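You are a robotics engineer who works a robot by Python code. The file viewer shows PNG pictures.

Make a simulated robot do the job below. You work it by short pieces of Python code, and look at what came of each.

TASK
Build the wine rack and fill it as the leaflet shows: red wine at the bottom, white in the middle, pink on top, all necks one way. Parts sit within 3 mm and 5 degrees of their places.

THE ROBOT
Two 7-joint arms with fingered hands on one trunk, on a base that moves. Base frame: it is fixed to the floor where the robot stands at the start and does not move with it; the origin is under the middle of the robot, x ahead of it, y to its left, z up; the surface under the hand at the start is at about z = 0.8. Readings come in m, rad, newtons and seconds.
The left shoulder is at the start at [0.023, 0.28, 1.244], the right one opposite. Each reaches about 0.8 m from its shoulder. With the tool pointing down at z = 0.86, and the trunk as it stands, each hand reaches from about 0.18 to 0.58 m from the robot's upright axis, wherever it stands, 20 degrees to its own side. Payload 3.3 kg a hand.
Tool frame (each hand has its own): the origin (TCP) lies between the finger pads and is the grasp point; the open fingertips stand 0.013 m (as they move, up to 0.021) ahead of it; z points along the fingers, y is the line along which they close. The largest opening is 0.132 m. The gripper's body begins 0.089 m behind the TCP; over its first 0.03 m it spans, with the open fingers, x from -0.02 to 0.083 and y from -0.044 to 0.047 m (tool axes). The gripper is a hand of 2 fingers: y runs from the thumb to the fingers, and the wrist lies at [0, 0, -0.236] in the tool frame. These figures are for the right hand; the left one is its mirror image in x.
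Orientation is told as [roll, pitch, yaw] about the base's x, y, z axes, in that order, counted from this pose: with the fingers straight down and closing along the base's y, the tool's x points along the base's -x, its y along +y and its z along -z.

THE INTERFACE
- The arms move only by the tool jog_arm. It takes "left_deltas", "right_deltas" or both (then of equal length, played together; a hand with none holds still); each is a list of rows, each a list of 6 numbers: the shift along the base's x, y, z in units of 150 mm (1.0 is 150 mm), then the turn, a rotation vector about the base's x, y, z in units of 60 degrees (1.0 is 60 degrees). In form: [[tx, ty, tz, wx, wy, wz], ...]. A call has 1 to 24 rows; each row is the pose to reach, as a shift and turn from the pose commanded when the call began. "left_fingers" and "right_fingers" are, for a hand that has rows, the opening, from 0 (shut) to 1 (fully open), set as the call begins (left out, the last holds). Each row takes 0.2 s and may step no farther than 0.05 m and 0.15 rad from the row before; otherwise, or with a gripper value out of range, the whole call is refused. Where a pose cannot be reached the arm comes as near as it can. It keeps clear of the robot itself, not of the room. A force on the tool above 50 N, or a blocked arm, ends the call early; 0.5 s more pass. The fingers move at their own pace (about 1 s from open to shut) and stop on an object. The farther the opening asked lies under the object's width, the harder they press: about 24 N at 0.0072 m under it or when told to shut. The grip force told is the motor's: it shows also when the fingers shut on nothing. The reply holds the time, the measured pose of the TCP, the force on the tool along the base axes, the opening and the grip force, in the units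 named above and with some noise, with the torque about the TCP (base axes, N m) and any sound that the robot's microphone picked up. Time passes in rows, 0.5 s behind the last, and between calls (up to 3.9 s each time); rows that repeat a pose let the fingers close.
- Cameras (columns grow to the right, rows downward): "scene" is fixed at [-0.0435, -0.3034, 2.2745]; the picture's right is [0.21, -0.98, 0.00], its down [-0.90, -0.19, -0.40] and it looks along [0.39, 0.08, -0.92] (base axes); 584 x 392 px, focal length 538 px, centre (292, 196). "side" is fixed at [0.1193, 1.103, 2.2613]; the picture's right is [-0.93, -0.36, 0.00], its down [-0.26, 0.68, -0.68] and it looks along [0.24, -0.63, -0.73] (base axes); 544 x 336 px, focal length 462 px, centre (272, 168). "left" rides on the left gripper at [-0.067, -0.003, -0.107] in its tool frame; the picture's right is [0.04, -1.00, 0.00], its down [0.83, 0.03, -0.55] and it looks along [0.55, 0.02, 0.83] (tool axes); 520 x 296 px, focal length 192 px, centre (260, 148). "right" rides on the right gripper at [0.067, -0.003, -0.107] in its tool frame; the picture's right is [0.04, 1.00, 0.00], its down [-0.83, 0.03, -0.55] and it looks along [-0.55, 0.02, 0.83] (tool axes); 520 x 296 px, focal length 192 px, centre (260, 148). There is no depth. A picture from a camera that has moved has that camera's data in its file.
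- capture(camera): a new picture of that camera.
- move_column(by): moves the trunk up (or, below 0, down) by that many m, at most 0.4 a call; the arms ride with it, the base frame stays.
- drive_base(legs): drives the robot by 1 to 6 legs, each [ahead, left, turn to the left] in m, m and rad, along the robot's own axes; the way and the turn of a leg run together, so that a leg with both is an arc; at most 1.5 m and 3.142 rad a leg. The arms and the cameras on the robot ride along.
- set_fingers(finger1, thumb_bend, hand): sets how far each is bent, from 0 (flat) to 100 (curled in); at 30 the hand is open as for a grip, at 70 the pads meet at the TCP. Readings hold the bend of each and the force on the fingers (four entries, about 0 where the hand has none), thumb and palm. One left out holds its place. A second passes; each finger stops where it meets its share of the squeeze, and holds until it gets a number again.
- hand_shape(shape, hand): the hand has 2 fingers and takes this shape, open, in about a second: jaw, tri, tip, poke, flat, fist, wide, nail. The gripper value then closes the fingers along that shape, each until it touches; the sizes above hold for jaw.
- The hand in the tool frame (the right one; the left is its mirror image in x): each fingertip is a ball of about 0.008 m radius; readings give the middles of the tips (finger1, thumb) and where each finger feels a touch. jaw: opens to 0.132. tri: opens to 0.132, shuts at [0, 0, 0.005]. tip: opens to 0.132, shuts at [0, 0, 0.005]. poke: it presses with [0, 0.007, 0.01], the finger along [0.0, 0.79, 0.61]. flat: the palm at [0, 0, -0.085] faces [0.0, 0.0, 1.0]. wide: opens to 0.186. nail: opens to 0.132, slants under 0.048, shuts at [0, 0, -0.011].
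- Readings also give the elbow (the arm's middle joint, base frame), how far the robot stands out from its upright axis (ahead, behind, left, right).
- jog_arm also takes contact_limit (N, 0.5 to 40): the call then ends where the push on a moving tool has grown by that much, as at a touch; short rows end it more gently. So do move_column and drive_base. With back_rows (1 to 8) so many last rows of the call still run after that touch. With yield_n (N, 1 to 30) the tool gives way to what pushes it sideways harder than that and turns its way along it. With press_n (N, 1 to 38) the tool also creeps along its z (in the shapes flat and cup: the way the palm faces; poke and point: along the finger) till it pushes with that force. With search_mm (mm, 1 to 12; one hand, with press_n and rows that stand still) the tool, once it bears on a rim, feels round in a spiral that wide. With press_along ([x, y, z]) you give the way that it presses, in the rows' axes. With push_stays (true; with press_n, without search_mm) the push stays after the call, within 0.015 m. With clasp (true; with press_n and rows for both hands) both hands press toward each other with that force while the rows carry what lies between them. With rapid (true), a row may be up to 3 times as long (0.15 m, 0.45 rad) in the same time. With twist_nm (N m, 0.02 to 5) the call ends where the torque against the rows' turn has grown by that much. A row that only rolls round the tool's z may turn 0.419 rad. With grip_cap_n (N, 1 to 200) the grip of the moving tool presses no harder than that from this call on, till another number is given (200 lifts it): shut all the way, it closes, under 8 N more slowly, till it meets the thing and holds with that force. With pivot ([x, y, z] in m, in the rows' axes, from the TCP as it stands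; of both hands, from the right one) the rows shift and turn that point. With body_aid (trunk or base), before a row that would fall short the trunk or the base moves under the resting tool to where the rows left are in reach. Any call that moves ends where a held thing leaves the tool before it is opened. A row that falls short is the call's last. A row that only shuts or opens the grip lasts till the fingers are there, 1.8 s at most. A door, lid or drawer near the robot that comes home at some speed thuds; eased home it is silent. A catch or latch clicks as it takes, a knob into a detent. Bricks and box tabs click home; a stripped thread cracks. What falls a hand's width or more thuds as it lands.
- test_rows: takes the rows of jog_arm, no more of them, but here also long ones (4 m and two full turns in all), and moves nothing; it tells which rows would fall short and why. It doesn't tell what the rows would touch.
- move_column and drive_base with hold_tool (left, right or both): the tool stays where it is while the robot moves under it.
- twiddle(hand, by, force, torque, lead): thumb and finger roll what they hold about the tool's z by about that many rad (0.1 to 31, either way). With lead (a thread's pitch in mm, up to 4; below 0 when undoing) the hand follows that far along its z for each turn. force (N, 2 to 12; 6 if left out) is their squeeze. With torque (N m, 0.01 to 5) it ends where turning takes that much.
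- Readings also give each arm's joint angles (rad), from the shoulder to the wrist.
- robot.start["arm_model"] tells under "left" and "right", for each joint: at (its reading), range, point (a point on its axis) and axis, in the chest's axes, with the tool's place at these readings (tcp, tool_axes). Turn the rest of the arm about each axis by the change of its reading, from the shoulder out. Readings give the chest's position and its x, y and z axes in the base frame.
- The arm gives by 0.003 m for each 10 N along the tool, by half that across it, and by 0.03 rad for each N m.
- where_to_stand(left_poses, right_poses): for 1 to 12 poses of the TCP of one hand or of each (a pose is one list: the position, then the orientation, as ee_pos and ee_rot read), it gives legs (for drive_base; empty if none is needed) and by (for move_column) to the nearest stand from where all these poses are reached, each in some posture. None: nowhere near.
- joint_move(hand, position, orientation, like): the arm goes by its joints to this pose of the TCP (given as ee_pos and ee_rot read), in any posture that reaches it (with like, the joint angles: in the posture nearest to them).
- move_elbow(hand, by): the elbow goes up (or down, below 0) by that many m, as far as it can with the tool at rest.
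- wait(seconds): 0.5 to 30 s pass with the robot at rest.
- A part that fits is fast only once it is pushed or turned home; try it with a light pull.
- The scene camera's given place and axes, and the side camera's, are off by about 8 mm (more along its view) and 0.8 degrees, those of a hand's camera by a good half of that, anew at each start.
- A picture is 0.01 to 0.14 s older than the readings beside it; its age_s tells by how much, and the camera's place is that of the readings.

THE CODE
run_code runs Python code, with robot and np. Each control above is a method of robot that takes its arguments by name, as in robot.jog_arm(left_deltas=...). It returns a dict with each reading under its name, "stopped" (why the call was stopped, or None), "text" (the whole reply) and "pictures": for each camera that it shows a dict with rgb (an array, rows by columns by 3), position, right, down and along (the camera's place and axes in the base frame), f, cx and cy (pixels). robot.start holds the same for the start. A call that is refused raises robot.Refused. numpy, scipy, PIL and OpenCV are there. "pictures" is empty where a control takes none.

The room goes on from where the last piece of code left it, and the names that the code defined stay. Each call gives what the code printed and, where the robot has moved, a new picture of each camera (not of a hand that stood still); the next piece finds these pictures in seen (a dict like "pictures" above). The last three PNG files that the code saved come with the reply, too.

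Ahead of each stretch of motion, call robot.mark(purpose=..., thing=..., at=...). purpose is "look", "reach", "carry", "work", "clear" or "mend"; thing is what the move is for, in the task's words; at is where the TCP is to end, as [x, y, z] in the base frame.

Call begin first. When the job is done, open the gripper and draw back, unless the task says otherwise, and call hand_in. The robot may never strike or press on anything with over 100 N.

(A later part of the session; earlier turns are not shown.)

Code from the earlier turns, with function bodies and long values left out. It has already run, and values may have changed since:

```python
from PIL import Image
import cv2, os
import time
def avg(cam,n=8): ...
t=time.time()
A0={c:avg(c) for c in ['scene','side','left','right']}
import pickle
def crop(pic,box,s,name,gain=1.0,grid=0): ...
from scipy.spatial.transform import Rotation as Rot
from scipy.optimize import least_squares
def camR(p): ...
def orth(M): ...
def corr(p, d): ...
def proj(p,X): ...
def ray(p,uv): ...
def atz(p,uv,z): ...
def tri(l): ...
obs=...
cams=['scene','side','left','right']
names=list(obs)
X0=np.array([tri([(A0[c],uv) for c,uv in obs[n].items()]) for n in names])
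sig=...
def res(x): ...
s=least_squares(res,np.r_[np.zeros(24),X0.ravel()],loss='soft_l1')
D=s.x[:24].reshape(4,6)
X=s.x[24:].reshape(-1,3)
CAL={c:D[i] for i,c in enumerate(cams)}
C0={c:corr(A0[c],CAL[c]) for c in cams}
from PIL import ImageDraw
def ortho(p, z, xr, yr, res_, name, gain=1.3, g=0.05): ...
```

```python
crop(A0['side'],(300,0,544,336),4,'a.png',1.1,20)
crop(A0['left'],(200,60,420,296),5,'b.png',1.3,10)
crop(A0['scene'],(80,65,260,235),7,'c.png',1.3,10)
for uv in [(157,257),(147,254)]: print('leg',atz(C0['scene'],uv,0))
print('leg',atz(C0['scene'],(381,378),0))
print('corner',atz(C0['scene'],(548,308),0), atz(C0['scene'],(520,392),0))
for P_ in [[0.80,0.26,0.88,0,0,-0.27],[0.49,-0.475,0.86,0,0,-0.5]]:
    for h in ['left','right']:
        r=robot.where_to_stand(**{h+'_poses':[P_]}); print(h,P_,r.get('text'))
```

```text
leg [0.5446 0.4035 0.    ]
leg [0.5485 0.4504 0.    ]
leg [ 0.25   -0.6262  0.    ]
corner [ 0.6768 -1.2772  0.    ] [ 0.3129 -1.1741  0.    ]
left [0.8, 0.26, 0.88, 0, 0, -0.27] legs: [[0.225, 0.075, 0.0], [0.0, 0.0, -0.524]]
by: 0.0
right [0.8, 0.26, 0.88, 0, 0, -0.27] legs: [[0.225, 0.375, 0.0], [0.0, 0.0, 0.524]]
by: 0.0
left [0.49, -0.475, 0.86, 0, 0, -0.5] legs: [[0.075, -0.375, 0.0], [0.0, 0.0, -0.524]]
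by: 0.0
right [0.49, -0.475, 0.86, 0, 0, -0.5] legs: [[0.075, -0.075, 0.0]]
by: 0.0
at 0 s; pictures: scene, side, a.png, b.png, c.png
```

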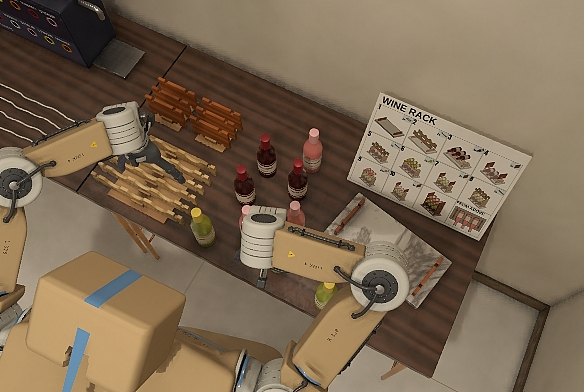

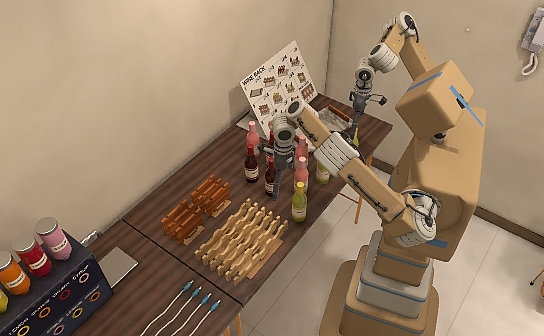

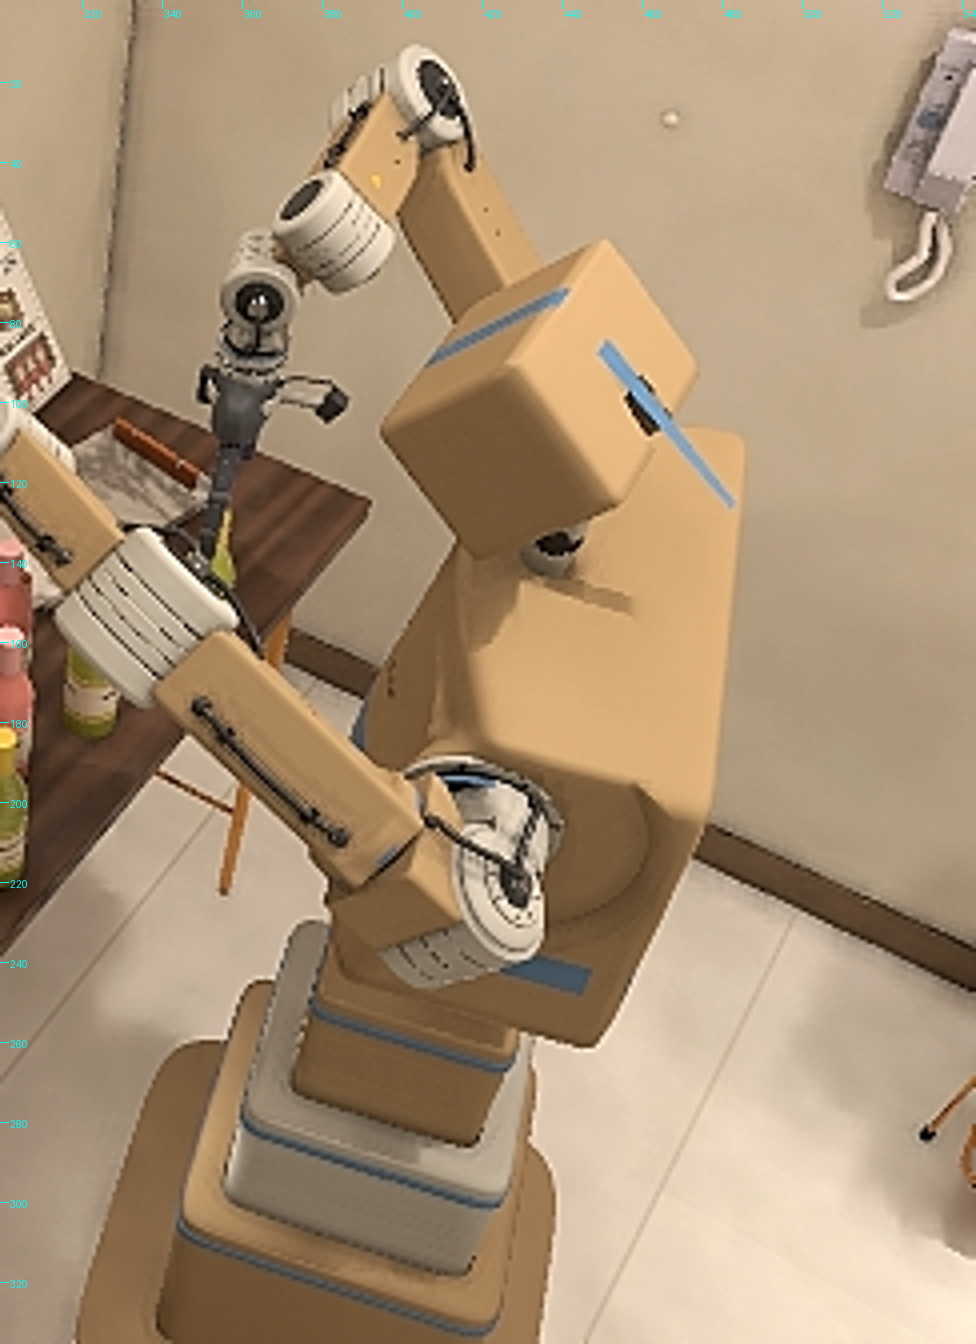

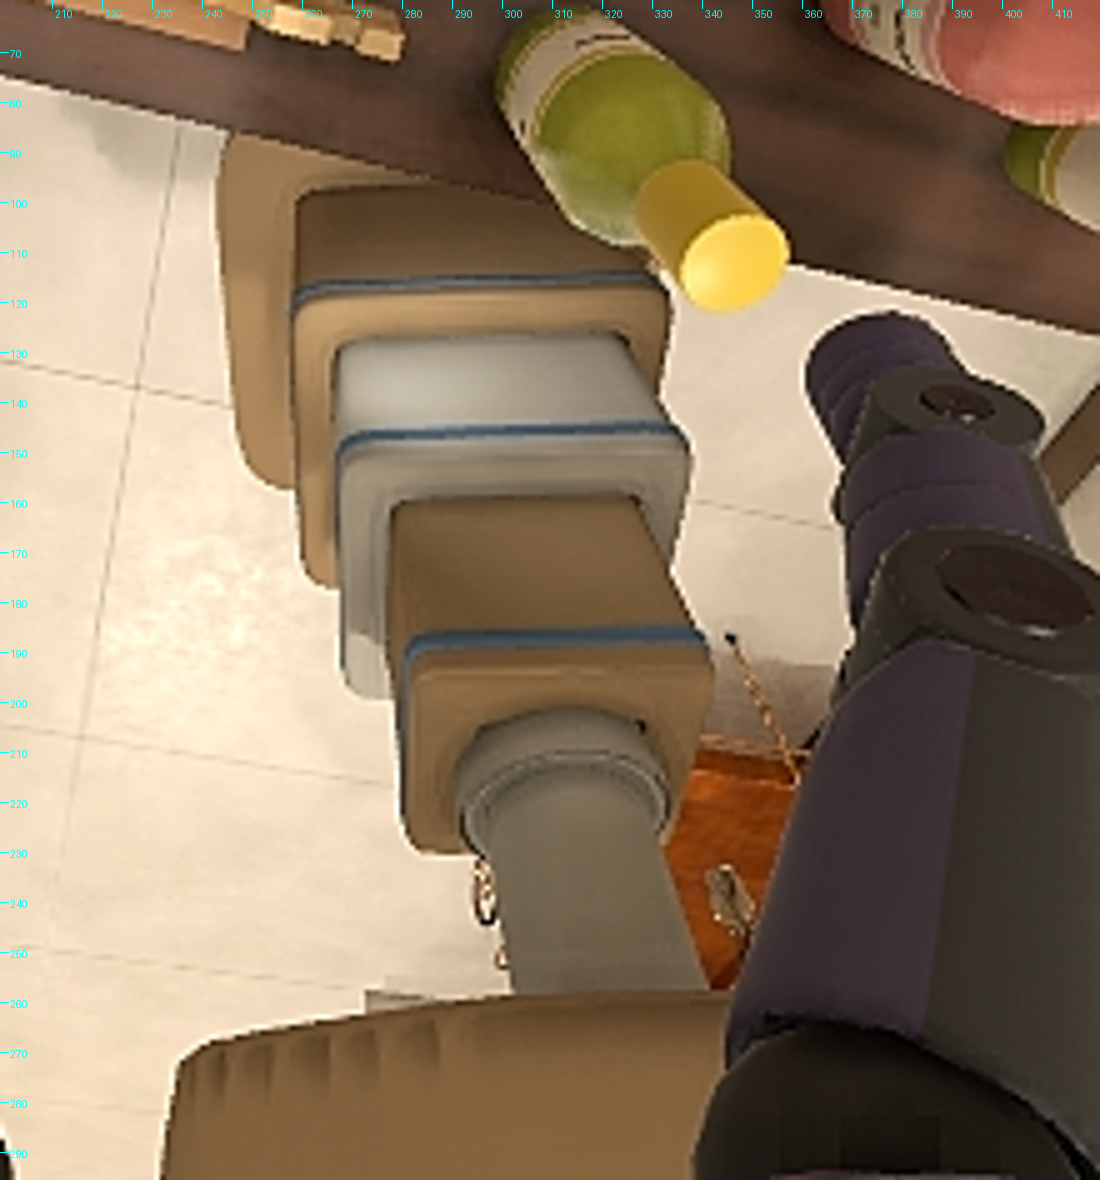

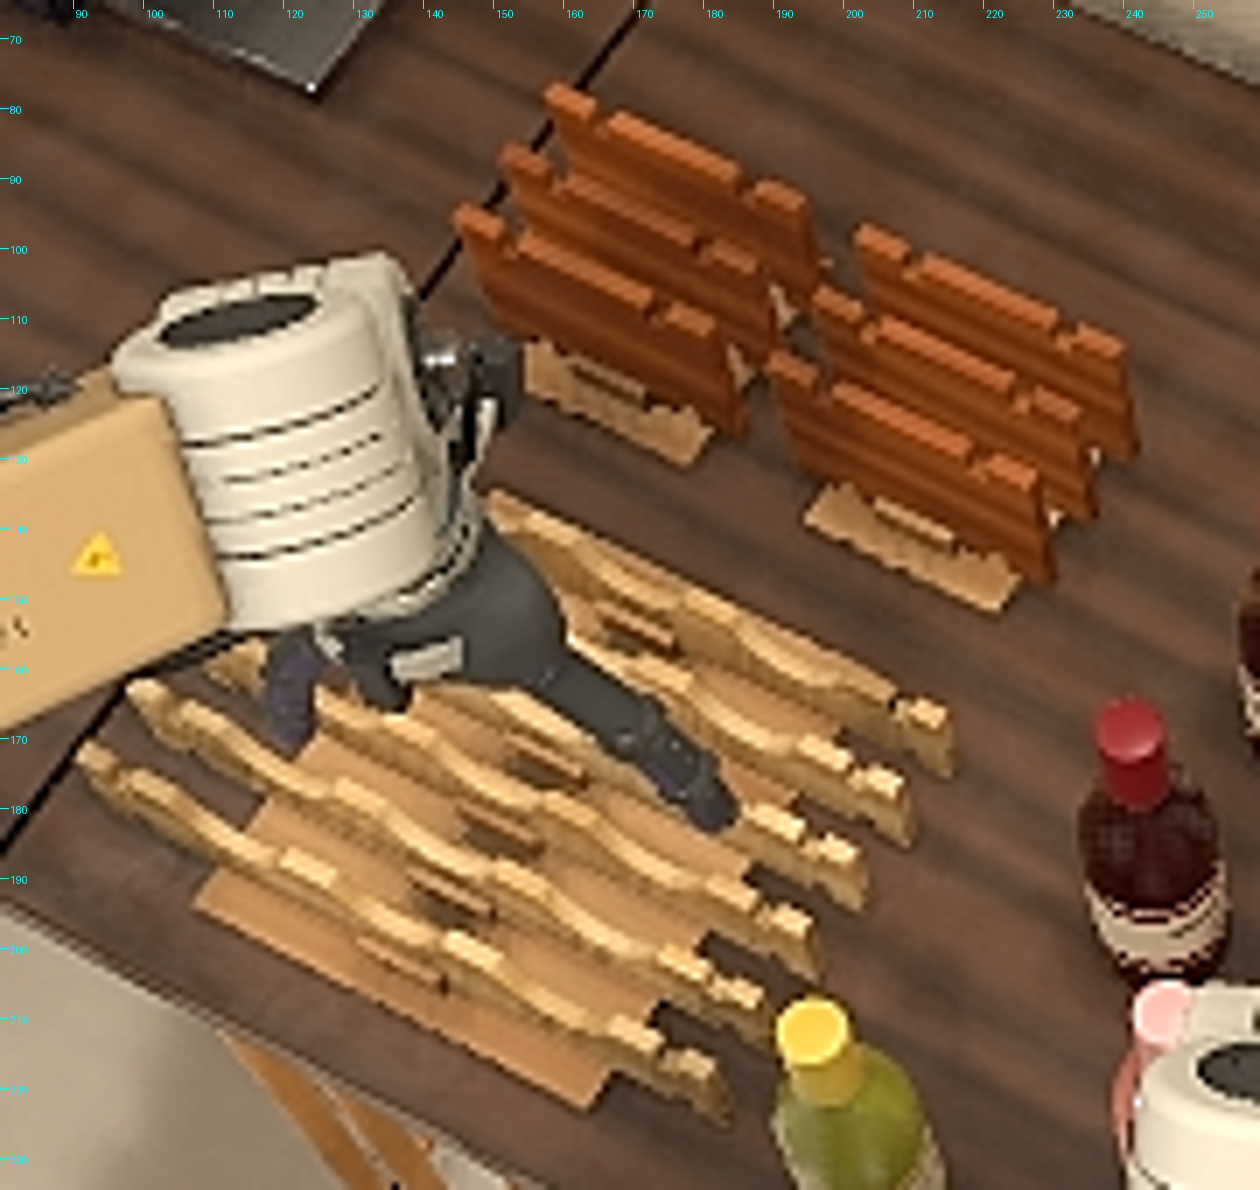

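```python
L=C0['left']
def sym(p,a,b):
    da,db=ray(p,a),ray(p,b);o=p['position']
    def f(x): 
        A_=o+da*x[0];B_=o+db*x[1]; return [A_[0]-B_[0],A_[2]-B_[2],A_[1]+B_[1]]
    s=least_squares(f,[.7,.7]); return o+da*s.x[0],o+db*s.x[1]
print('tier3',sym(L,(281,191),(341,188)))
print('tier2',sym(L,(267,149),(337,147)))
print('tier1',sym(L,(258,120),(333,117)))
S,SD=C0['scene'],C0['side']
def sc(x,y): return (80+x/7,65+y/7)
def sd(x,y): return (140+x/7,150+y/7)
TH=np.radians(-15.5)
def uv_(X): return np.array([np.cos(TH)*X[0]+np.sin(TH)*X[1],-np.sin(TH)*X[0]+np.cos(TH)*X[1],X[2]])
pts={'sideA1 L':(sc(478,222),sd(268,555)),'sideA1 R':(sc(690,320),sd(408,420)),'sideA3 L':(sc(570,100),sd(168,490)),'sideA3 R':(sc(780,197),sd(310,357)),
'sideB1 L':(sc(792,368),sd(472,360)),'sideB1 R':(sc(1010,466),sd(602,238)),'sideB3 L':(sc(880,241),sd(375,300)),'sideB3 R':(sc(1098,340),sd(505,182)),
'rail1 L':(sc(98,757),sd(672,900)),'rail1 R':(sc(697,1067),sd(1020,497)),'rail6 R':(sc(925,712),sd(758,345)),'rail2 R':(sc(738,993),sd(966,468)),'rail2 L':(sc(148,692),sd(612,860)),
'holder NL':(sc(192,905),sd(772,905)),'holder NR':(sc(588,1108),sd(1003,640)),
'hA NR':(sc(688,467),sd(452,548)),'hB NL':(sc(803,518),sd(527,477)),'hB NR':(sc(1000,610),sd(638,365))}
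for k,(a,b) in pts.items():
    X_=tri([(S,a),(SD,b)]); print(k,X_,uv_(X_),np.round(proj(S,X_)-a,1))
crop(A0['left'],(85,0,305,85),6,'a.png',1.1,10)
```

```text
tier3 (array([0.0909, 0.09  , 0.8044]), array([ 0.0945, -0.0899,  0.8007]))
tier2 (array([0.128 , 0.1274, 0.6302]), array([ 0.1285, -0.1274,  0.6299]))
tier1 (array([0.1623, 0.1615, 0.4533]), array([ 0.1651, -0.1615,  0.452 ]))
sideA1 L [0.7944 0.3068 0.8895] [0.6836 0.5079 0.8895] [-0.1  0.2]
sideA1 R [0.7663 0.2025 0.89  ] [0.6843 0.3999 0.89  ] [-0.  0.]
sideA3 L [0.8648 0.2879 0.8885] [0.7565 0.5085 0.8885] [-0.1  0.2]
sideA3 R [0.8357 0.1828 0.89  ] [0.7565 0.3995 0.89  ] [ 0.  -0.1]
sideB1 L [0.7525 0.1532 0.89  ] [0.6842 0.3487 0.89  ] [-0.  0.]
sideB1 R [0.723  0.0495 0.8927] [0.6835 0.2409 0.8927] [-0.1  0.3]
sideB3 L [0.822  0.134  0.8904] [0.7563 0.3488 0.8904] [-0.   0.1]
sideB3 R [0.793  0.0293 0.8909] [0.7563 0.2402 0.8909] [-0.   0.1]
rail1 L [0.5298 0.3954 0.8495] [0.4048 0.5226 0.8495] [-0.2  0.6]
rail1 R [0.4494 0.1098 0.8548] [0.4037 0.2259 0.8548] [ 0.1 -0.2]
rail6 R [0.6225 0.0631 0.8556] [0.583  0.2272 0.8556] [ 0.  -0.1]
rail2 R [0.4833 0.1027 0.856 ] [0.4382 0.2281 0.856 ] [ 0.  -0.1]
rail2 L [0.5649 0.3859 0.8492] [0.4412 0.5229 0.8492] [-0.  0.]
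holder NL [0.4936 0.3561 0.8005] [0.3804 0.4751 0.8005] [ 0. -0.]
holder NR [0.4397 0.1645 0.8008] [0.3798 0.276  0.8008] [-0.1  0.2]
hA NR [0.7452 0.2144 0.7989] [0.6608 0.4058 0.7989] [ 0. -0.]
hB NL [0.7283 0.1562 0.8007] [0.6601 0.3451 0.8007] [-0.1  0.4]
hB NR [0.7035 0.0592 0.7987] [0.6621 0.245  0.7987] [-0.1  0.2]
at 0 s; pictures: a.png
```

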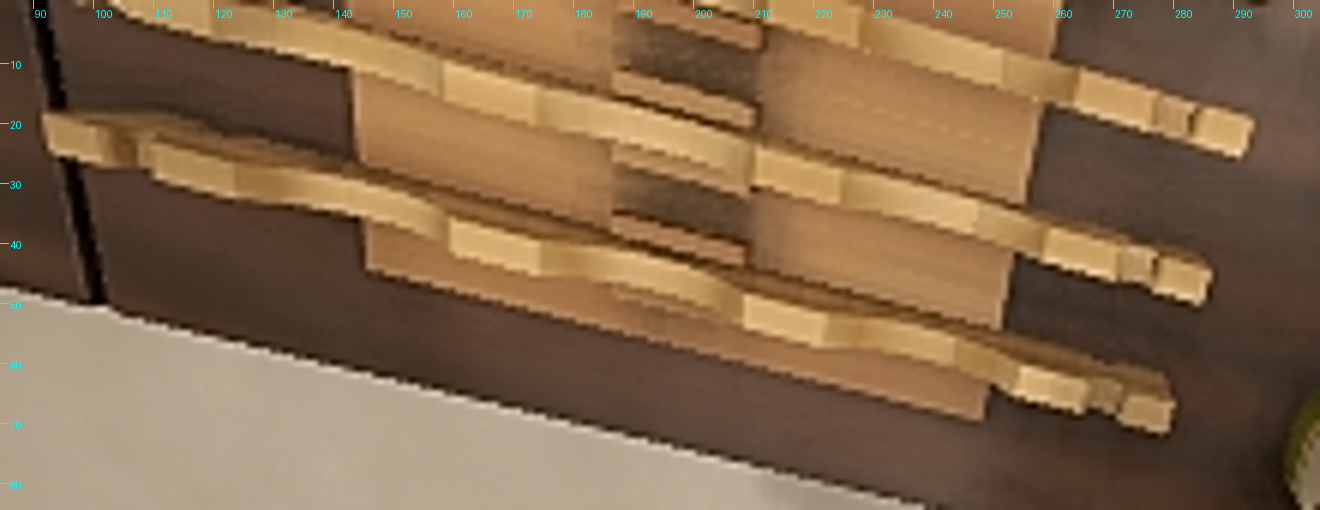

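```python
for z in [0.15,0.2,0.25,0.28]:
    print(z,'t1',atz(L,(260,98),z),'base',atz(L,(243,100),z),atz(L,(247,148),z),atz(L,(257,157),z),atz(L,(246,86),z))
    print('   side',atz(SD,(300+160/4,1335/4),z),atz(SD,(300+78/4,1310/4),z),atz(SD,(300+150/4,1090/4),z),atz(SD,(300+200/4,1042/4),z),atz(SD,(300+555/4,1200/4),z))
print('legs',uv_(atz(SD,(300+224/4,890/4),0)),uv_(atz(S,(157,257),0)),uv_(atz(S,(147,254),0)),uv_(atz(S,(381,378),0)))
AM=robot.start['arm_model']
def fk(q,h='left',full=False):
    m=AM[h];R=np.eye(3);t=np.zeros(3);pts=[];axs=[]
    for i in range(7):
        a=np.array(m['axis'][i]);a=a/np.linalg.norm(a);p=np.array(m['point'][i])
        pts.append(R@p+t);axs.append(R@a)
        Ri=Rot.from_rotvec(a*(q[i]-m['at'][i])).as_matrix()
        t=R@(p-Ri@p)+t;R=R@Ri
    P=R@np.array(m['tcp'])+t;Q=R@orth(np.array(m['tool_axes']).T)
    return (P,Q,np.array(pts),np.array(axs)) if full else (P,Q)
R0=np.diag([-1.,1,-1])
def RT(rpy): return Rot.from_euler('xyz',rpy).as_matrix()@R0
def rpy_(R): return Rot.from_matrix(R@R0).as_euler('xyz')
def Rz(a): return Rot.from_rotvec([0,0,a]).as_matrix()
def ik(P,Q,q0,h='left',w=0.02,qref=None):
    rg=np.array(AM[h]['range']);mid=rg.mean(1);half=(rg[:,1]-rg[:,0])/2
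    def f(q):
        p,R=fk(q,h); return np.r_[(p-P)*30,Rot.from_matrix(R@Q.T).as_rotvec()*6,w*((q-mid)/half)**3*3,0.005*(q-q0)]
    s=least_squares(f,np.clip(q0,rg[:,0]+1e-3,rg[:,1]-1e-3),bounds=(rg[:,0],rg[:,1]),xtol=1e-5,ftol=1e-6)
    p,R=fk(s.x,h); return s.x,np.linalg.norm(p-P),np.linalg.norm(Rot.from_matrix(R@Q.T).as_rotvec())
def W(u,v,z=0): return Rz(TH)@np.array([u,v,z])
def inchest(P,Q,stand,zc=1.244):
    # stand: (u,v,heading in base frame)
    o=W(stand[0],stand[1],zc);R=Rz(stand[2]);o=o+R@np.array([0.01,0,0]);R=R@Rot.from_rotvec([0,-0.018,0]).as_matrix()
    return R.T@(P-o),R.T@Q
q0=np.array(AM['left']['at'])
p,R,pp,ax=fk(q0,full=True);print(pp, np.linalg.norm(pp[3]-pp[1]),np.linalg.norm(pp[5]-pp[3]))
def chk(name,P,Q,stand,zc=1.244,seed=None):
    best=None
    for j7 in ([-2.5,0,2.5] if seed is None else [seed]):
        q=q0.copy();q[6]=j7
        r=ik(*inchest(P,Q,stand,zc),q)
        if best is None or r[1]+r[2]*.2<best[1]+best[2]*.2-1e-4: best=r
    p,R,pp,ax=fk(best[0],full=True)
    print(name,np.round(best[0],2),'err %.4f %.3f'%best[1:],'elbow z %.2f'%(pp[3,2]+zc),'reach %.3f'%np.linalg.norm(pp[5]-pp[1]));return best[0]
RA=np.radians(-29.3)
RC=np.array([0.495,-0.475,0]);ra=Rz(RA)[:,0];rb=Rz(RA)[:,1]
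for stand in [(0.10,-0.40,np.radians(-40)),(0.10,-0.30,np.radians(-50)),(0.14,-0.2,np.radians(-60))]:
    print(stand)
    for nm,P_,yaw in [('rail',RC+ra*0.04+[0,0,.87],RA-np.pi/2),('rail',RC+ra*0.04+[0,0,.87],RA+np.pi/2),('sideR',RC-rb*0.137+[0,0,.92],RA),('sideR',RC-rb*0.137+[0,0,.92],RA+np.pi),('sideL',RC+rb*0.137+[0,0,.92],RA+np.pi)]:
        chk(nm,P_,RT([0,0,yaw]),stand)
```

```text
0.15 t1 [0.1556 0.1547 0.15  ] base [0.1472 0.2522 0.15  ] [-0.182   0.2533  0.15  ] [-0.2582  0.19    0.15  ] [0.2255 0.2291 0.15  ]
   side [0.1566 0.139  0.15  ] [0.2552 0.1441 0.15  ] [ 0.2541 -0.1711  0.15  ] [ 0.2116 -0.2637  0.15  ] [-0.2537 -0.1996  0.15  ]
0.2 t1 [0.1728 0.1538 0.2   ] base [0.1648 0.2467 0.2   ] [-0.149   0.2478  0.2   ] [-0.2216  0.1875  0.2   ] [0.2394 0.2247 0.2   ]
   side [0.1557 0.1618 0.2   ] [0.252  0.1667 0.2   ] [ 0.2509 -0.141   0.2   ] [ 0.2094 -0.2314  0.2   ] [-0.2449 -0.1688  0.2   ]
0.25 t1 [0.1899 0.1529 0.25  ] base [0.1823 0.2413 0.25  ] [-0.116   0.2423  0.25  ] [-0.1851  0.1849  0.25  ] [0.2533 0.2204 0.25  ]
   side [0.1548 0.1845 0.25  ] [0.2488 0.1893 0.25  ] [ 0.2477 -0.1109  0.25  ] [ 0.2072 -0.1991  0.25  ] [-0.2361 -0.1381  0.25  ]
0.28 t1 [0.2002 0.1524 0.28  ] base [0.1928 0.238  0.28  ] [-0.0962  0.239   0.28  ] [-0.1631  0.1834  0.28  ] [0.2616 0.2177 0.28  ]
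   side [0.1542 0.1982 0.28  ] [0.2468 0.2029 0.28  ] [ 0.2458 -0.0929  0.28  ] [ 0.2059 -0.1798  0.28  ] [-0.2308 -0.1196  0.28  ]
legs [ 0.41   -0.5415  0.    ] [0.4169 0.5344 0.    ] [0.4081 0.5806 0.    ] [ 0.4083 -0.5366  0.    ]
[[0.0154 0.215  0.0008]
 [0.0154 0.2811 0.0007]
 [0.0824 0.2805 0.0568]
 [0.2491 0.2563 0.175 ]
 [0.3893 0.1145 0.1588]
 [0.4381 0.1376 0.1131]
 [0.4393 0.1376 0.0581]] 0.292593950723524 0.23160807412523424
(0.1, -0.4, np.float64(-0.6981317007977318))
rail [ 1.58  0.43 -1.98  1.2  -1.21  0.16  2.55] err 0.0000 0.000 elbow z 1.24 reach 0.463
rail [ 1.62  0.42 -2.08  1.23 -1.14  0.22 -0.54] err 0.0000 0.000 elbow z 1.25 reach 0.463
sideR [ 1.77  0.08 -2.13  1.27 -1.11  0.37 -1.73] err 0.0000 0.000 elbow z 1.29 reach 0.458
sideR [ 1.76  0.08 -2.12  1.27 -1.12  0.36  1.4 ] err 0.0000 0.000 elbow z 1.29 reach 0.458
sideL [ 1.84  0.88 -2.15  1.59 -1.21  0.18  0.88] err 0.0000 0.000 elbow z 1.29 reach 0.408
(0.1, -0.3, np.float64(-0.8726646259971648))
rail [ 1.56  0.43 -1.94  1.19 -1.23  0.14  2.72] err 0.0000 0.000 elbow z 1.23 reach 0.463
rail [ 1.62  0.41 -2.08  1.23 -1.13  0.22 -0.36] err 0.0000 0.000 elbow z 1.25 reach 0.463
sideR [ 1.74 -0.01 -2.17  1.05 -1.12  0.46 -1.67] err 0.0000 0.000 elbow z 1.28 reach 0.483
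sideR [ 1.73 -0.01 -2.15  1.04 -1.14  0.44  1.46] err 0.0000 0.000 elbow z 1.28 reach 0.483
sideL [ 1.86  0.9  -2.15  1.74 -1.21  0.13  1.17] err 0.0000 0.000 elbow z 1.29 reach 0.383
(0.14, -0.2, np.float64(-1.0471975511965976))
rail [ 1.81  0.28 -2.48  1.42 -0.77  0.36 -3.  ] err 0.0000 0.000 elbow z 1.29 reach 0.450
rail [ 1.63  0.39 -2.08  1.33 -1.13  0.18 -0.08] err 0.0000 0.000 elbow z 1.25 reach 0.450
sideR [ 1.72 -0.12 -2.23  0.88 -1.12  0.55 -1.53] err 0.0000 0.000 elbow z 1.27 reach 0.499
sideR [ 1.71 -0.12 -2.21  0.87 -1.14  0.53  1.59] err 0.0000 0.000 elbow z 1.27 reach 0.499
sideL [ 1.88  0.89 -2.14  1.97 -1.21  0.07  1.57] err 0.0000 0.000 elbow z 1.29 reach 0.343
at 0 s; pictures: none, as the robot has not moved
```

```python
def atv(p,uv,v):
    d=uv_(ray(p,uv));o=uv_(p['position']);return o+d*(v-o[1])/d[1]
print('leg lean',atv(S,(120,217),0.534),atv(SD,(300+283/4,630/4),-0.54))
r=robot.capture(camera='left');print([k for k in r]);print(r['text'])
ps=[robot.capture(camera='left') for i in range(6)]
print(np.array([x['pictures']['left']['position'] for x in ps]));print(np.array([x['pictures']['left']['along'] for x in ps]))
ST={'r':robot.start}
def pose(r=None):
    r=r or ST['r']; return np.array(r['left_ee_pos']),RT(r['left_ee_rot'])
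def rep(r,extra=()):
    print('t',r.get('t'),'stop',r.get('stopped'),'pos',np.round(r['left_ee_pos'],4),'rot',np.round(np.degrees(r['left_ee_rot']),1),'F',r['left_ft_force'],'T',r['left_ft_torque'],'w',r['left_width'],'grip',r['left_finger_force'],'q',np.round(r['left_joint angles'],2),'base',r['robot x, y, heading'],'chz',r['chest position'][2])
    known=('t:','left_','right_','trunk','robot x','stands','chest')
    for l in r['text'].split('\n'):
        if l.strip() and not l.startswith(known): print('  >>',l)
def plan(wps,start=None,v=0.035,w=0.11,nmin=2,blend=0.03,ease=True):
    """wps: list of (P, R or rotvec-from-start); returns absolute poses along a rounded, eased path"""
    P0,Q0=start or pose()
    pts=[np.r_[P0,0,0,0]]
    for P_,Q_ in wps:
        rv=Rot.from_matrix(Q_@Q0.T).as_rotvec() if np.shape(Q_)==(3,3) else np.array(Q_,float)
        pts.append(np.r_[P_,rv])
    pts=np.array(pts)
    seg=np.maximum(np.linalg.norm(np.diff(pts[:,:3],axis=0),axis=1)/v,np.linalg.norm(np.diff(pts[:,3:],axis=0),axis=1)/w)+1e-9
    s=np.r_[0,np.cumsum(seg)];M=600
    ss=np.linspace(0,s[-1],M);D_=np.stack([np.interp(ss,s,pts[:,k]) for k in range(6)],1)
    if len(pts)>2 and blend>0:
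        k=max(1,min(M//3,int(blend/v/s[-1]*M)))
        E=np.r_[2*D_[0]-D_[k:0:-1],D_,2*D_[-1]-D_[-2:-k-2:-1]]
        ker=np.ones(2*k+1)/(2*k+1);D_=np.stack([np.convolve(E[:,j],ker,'valid') for j in range(6)],1)
    n=max(nmin,int(np.ceil(s[-1]+(1.5 if ease else 0))))
    if ease and n>=4:
        sp=np.ones(n);sp[0]=.5;sp[-1]=.35;sp[-2]=.75
    else: sp=np.ones(n)
    f=np.cumsum(sp)/sp.sum()
    out=np.stack([np.interp(f*s[-1],ss,D_[:,k]) for k in range(6)],1)
    return [(o[:3],Rot.from_rotvec(o[3:]).as_matrix()@Q0) for o in out]
def rows_(poses,start=None):
    P0,Q0=start or pose()
    return [list(map(float,np.r_[(P_-P0)/0.15,Rot.from_matrix(Q_@Q0.T).as_rotvec()/(np.pi/3)])) for P_,Q_ in poses]
LOG=[]
def jog(rows,quiet=False,**kw):
    r=robot.jog_arm(left_deltas=rows,**kw);ST['r']=r;LOG.append({k:v for k,v in r.items() if k!='pictures'})
    if not quiet: rep(r)
    return r
def go(wps,fingers=None,hold=0,v=0.035,w=0.11,blend=0.03,nmin=2,**kw):
    ps=plan(wps,v=v,w=w,blend=blend,nmin=nmin);ps+= [ps[-1]]*hold
    assert len(ps)<=24,len(ps)
    if fingers is not None: kw['left_fingers']=fingers
    return jog(rows_(ps),**kw)
ps=plan([(W(0.404,0.375,0.95),RT([0,0,TH+np.pi/2])),(W(0.404,0.375,0.83),RT([0,0,TH+np.pi/2]))])
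print(len(ps));print(robot.test_rows(left_deltas=rows_(ps))['text'])
```

```text
leg lean [0.3931 0.534  0.5227] [ 0.405  -0.54    0.5651]
['stopped', 'text', 'taken', 'pictures']
taken
[[0.5179 0.1331 1.2155]
 [0.5179 0.1331 1.2155]
 [0.5179 0.1331 1.2155]
 [0.5179 0.1331 1.2155]
 [0.5179 0.1331 1.2155]
 [0.5179 0.1331 1.2155]]
[[-0.5531  0.0246 -0.8328]
 [-0.5531  0.0246 -0.8328]
 [-0.5531  0.0246 -0.8328]
 [-0.5531  0.0246 -0.8328]
 [-0.5531  0.0246 -0.8328]
 [-0.5531  0.0246 -0.8328]]
17
every row is in reach
left fingertips at the last pose, as now bent (base frame): [[0.417, 0.274, 0.825], [0.561, 0.234, 0.826]]
at 0 s; pictures: scene, side
```

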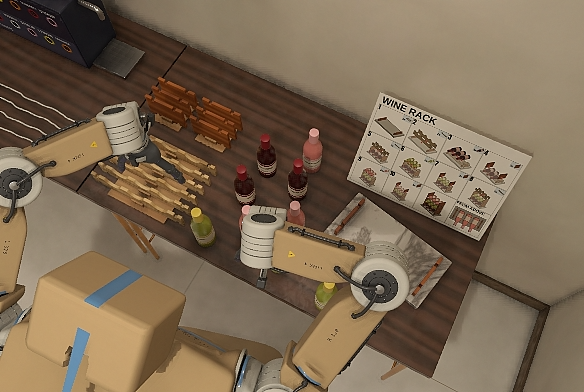

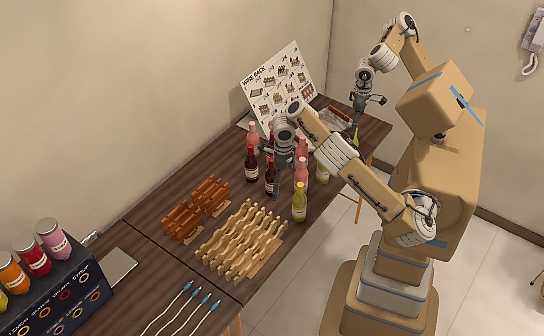

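```python
VIEWS={}
def snap(name,n=3,cam='left'):
    p=avg(cam,n);p['tcp']=pose();p['base']=ST['r']['robot x, y, heading'];VIEWS[name]=p;pickle.dump(VIEWS,open('views.pkl','wb'));return p
VIEWS['L0']=dict(A0['left'],tcp=pose())
YP=TH+np.pi/2
robot.mark(purpose='reach',thing='first rail',at=W(0.404,0.375,0.83).tolist())
r=go([(W(0.404,0.375,0.97),RT([0,0,YP]))],fingers=0.2)
print(r['left_fingertips'],r['left_bend'])
p=snap('r1a');crop(p,(0,0,520,296),2.7,'a.png',1.1,20)
```

```text
t 3.3 stop None pos [0.4902 0.2534 0.9697] rot [-0.1 -0.1 74.6] F [-1.0, -1.0, -0.1] T [0.0, -0.02, -0.01] w 0.0251 grip 0.3 q [ 1.89  0.3  -2.11  1.17 -1.26  0.43 -0.98] base [-0.0022, 0.0011, 0.001] chz 1.2434
  >> left joints allow a turn about the tool's z of: [2.269, -4.014]
[[-0.0005, 0.021, 0.006], [0.0001, -0.0218, 0.0046]] [62.0, 62.0]
at 3 s; pictures: scene, left, side, a.png
```

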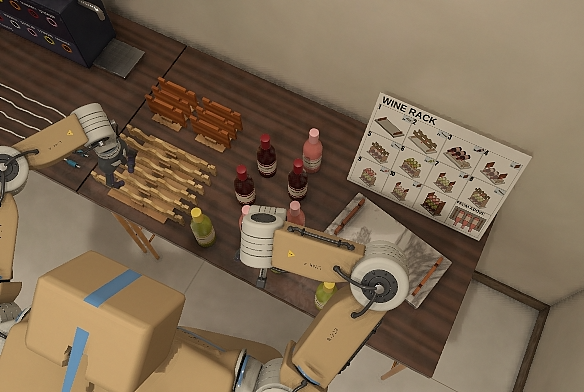

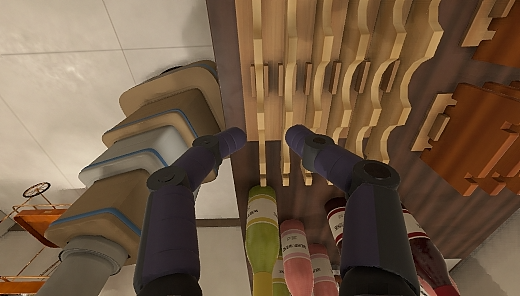

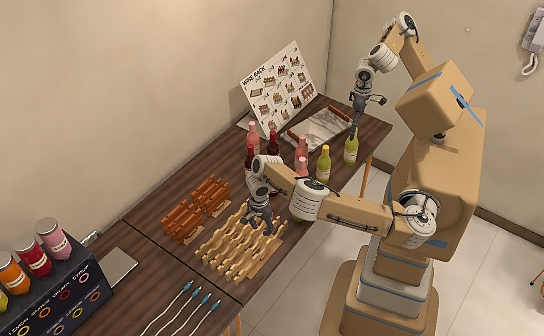

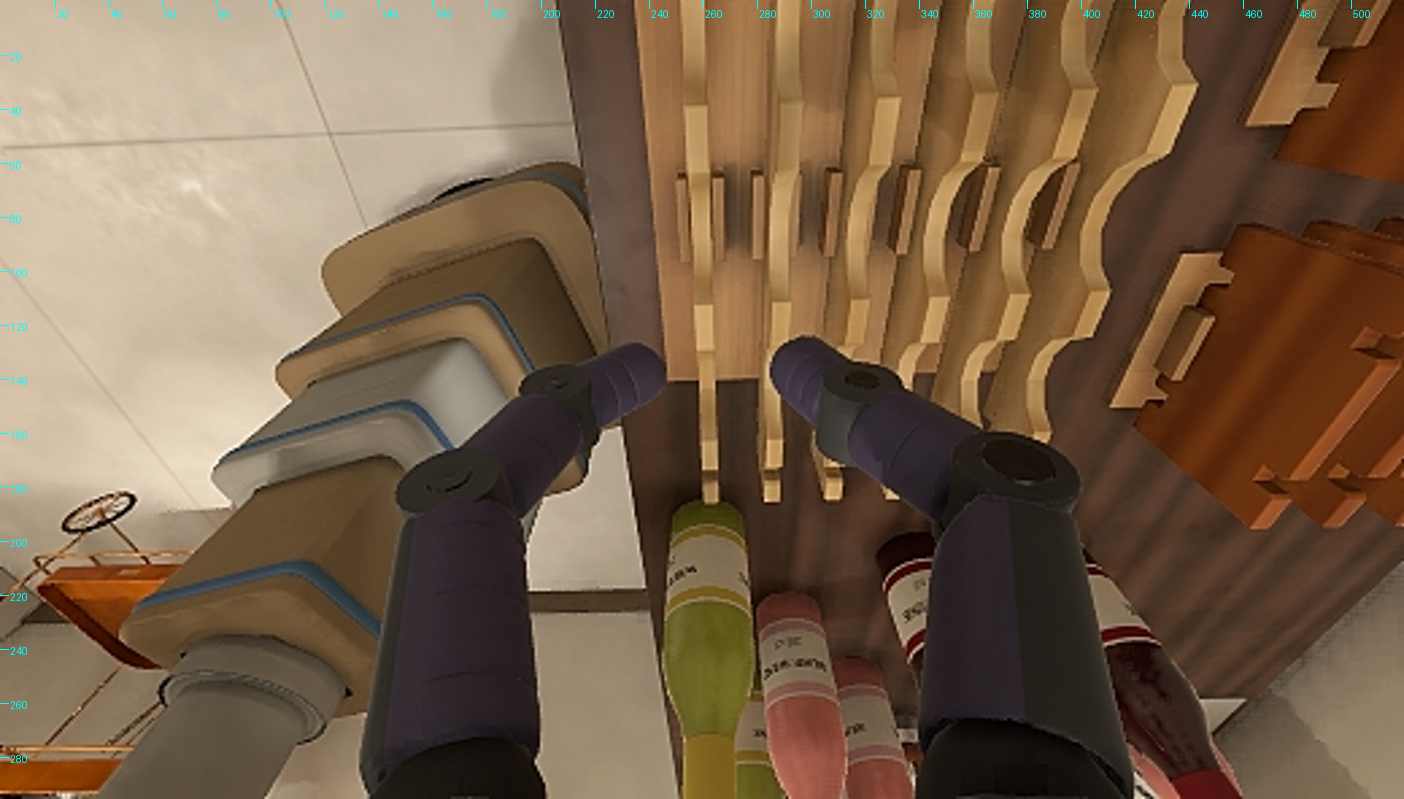

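```python
p=VIEWS['r1a'];pc=corr(p,CAL['left'])
def intool(p,uv,x=0):
    P_,Q_=p['tcp'];o=Q_.T@(p['position']-P_);d=Q_.T@ray(p,uv);return o+d*(x-o[0])/d[0]
for nm,pp_ in [('raw',p),('cal',pc)]:
    print(nm,[intool(pp_,u,x) for u,x in [((235.5,138),0),((296.5,136),0),((207,142),-.009),((319,140),-.009),((166,178),-.01),((377,171),-.01)]])
def orthoV(p,u,vr,zr,res_,name=None,gain=1.3):
    vs=np.arange(vr[1],vr[0],-res_);zs=np.arange(zr[1],zr[0],-res_)
    Z,V=np.meshgrid(zs,vs,indexing='ij');G=np.stack([np.full_like(Z,u),V,Z],-1)@Rz(TH).T
    uv=proj(p,G).astype(np.float32)-.5
    im=cv2.remap(p['rgb'],uv[...,0],uv[...,1],cv2.INTER_CUBIC)
    im=Image.fromarray(np.clip(im*gain,0,255).astype(np.uint8));d=ImageDraw.Draw(im)
    for v in np.arange(np.ceil(vr[0]/.01)*.01,vr[1],.01):
        for z in np.arange(np.ceil(zr[0]/.01)*.01,zr[1],.01): d.point(((vr[1]-v)/res_,(zr[1]-z)/res_),fill=(0,255,255))
        if round(v*100)%2==0:d.text(((vr[1]-v)/res_-12,2),'%.2f'%v,fill=(0,255,255))
    for z in np.arange(np.ceil(zr[0]/.01)*.01,zr[1],.01): d.text((2,(zr[1]-z)/res_-5),'%.2f'%z,fill=(0,255,255))
    if name: im.save(name)
    return im
def stack(ims,name):
    o=Image.new('RGB',(max(i.width for i in ims),sum(i.height for i in ims)));y=0
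    for i in ims:o.paste(i,(0,y));y+=i.height
    o.save(name)
A1={c:avg(c,4) for c in ['scene','side']};C1={c:corr(A1[c],CAL[c]) for c in A1}
stack([orthoV(pc,0.579,(0.2,0.55),(0.785,0.875),0.00025),orthoV(pc,0.679,(0.2,0.55),(0.785,0.905),0.00025),orthoV(C0['side'],0.399,(0.2,0.55),(0.785,0.875),0.00025)],'a.png')
crop(p,(230,0,450,200),6,'b.png',1.2,10)
crop(p,(400,0,520,210),6,'c.png',1.4,10)
```

```text
raw [array([0.    , 0.0182, 0.0049]), array([ 0.    , -0.023 ,  0.0046]), array([-0.009 ,  0.0316, -0.0139]), array([-0.009 , -0.0316, -0.0161]), array([-0.01  ,  0.0423, -0.0447]), array([-0.01  , -0.0488, -0.0446])]
cal [array([0.    , 0.0222, 0.0103]), array([ 0.    , -0.0215,  0.0105]), array([-0.009 ,  0.0366, -0.009 ]), array([-0.009 , -0.031 , -0.0105]), array([-0.01  ,  0.0479, -0.042 ]), array([-0.01  , -0.0497, -0.0409])]
at 3 s; pictures: a.png, b.png, c.png
```

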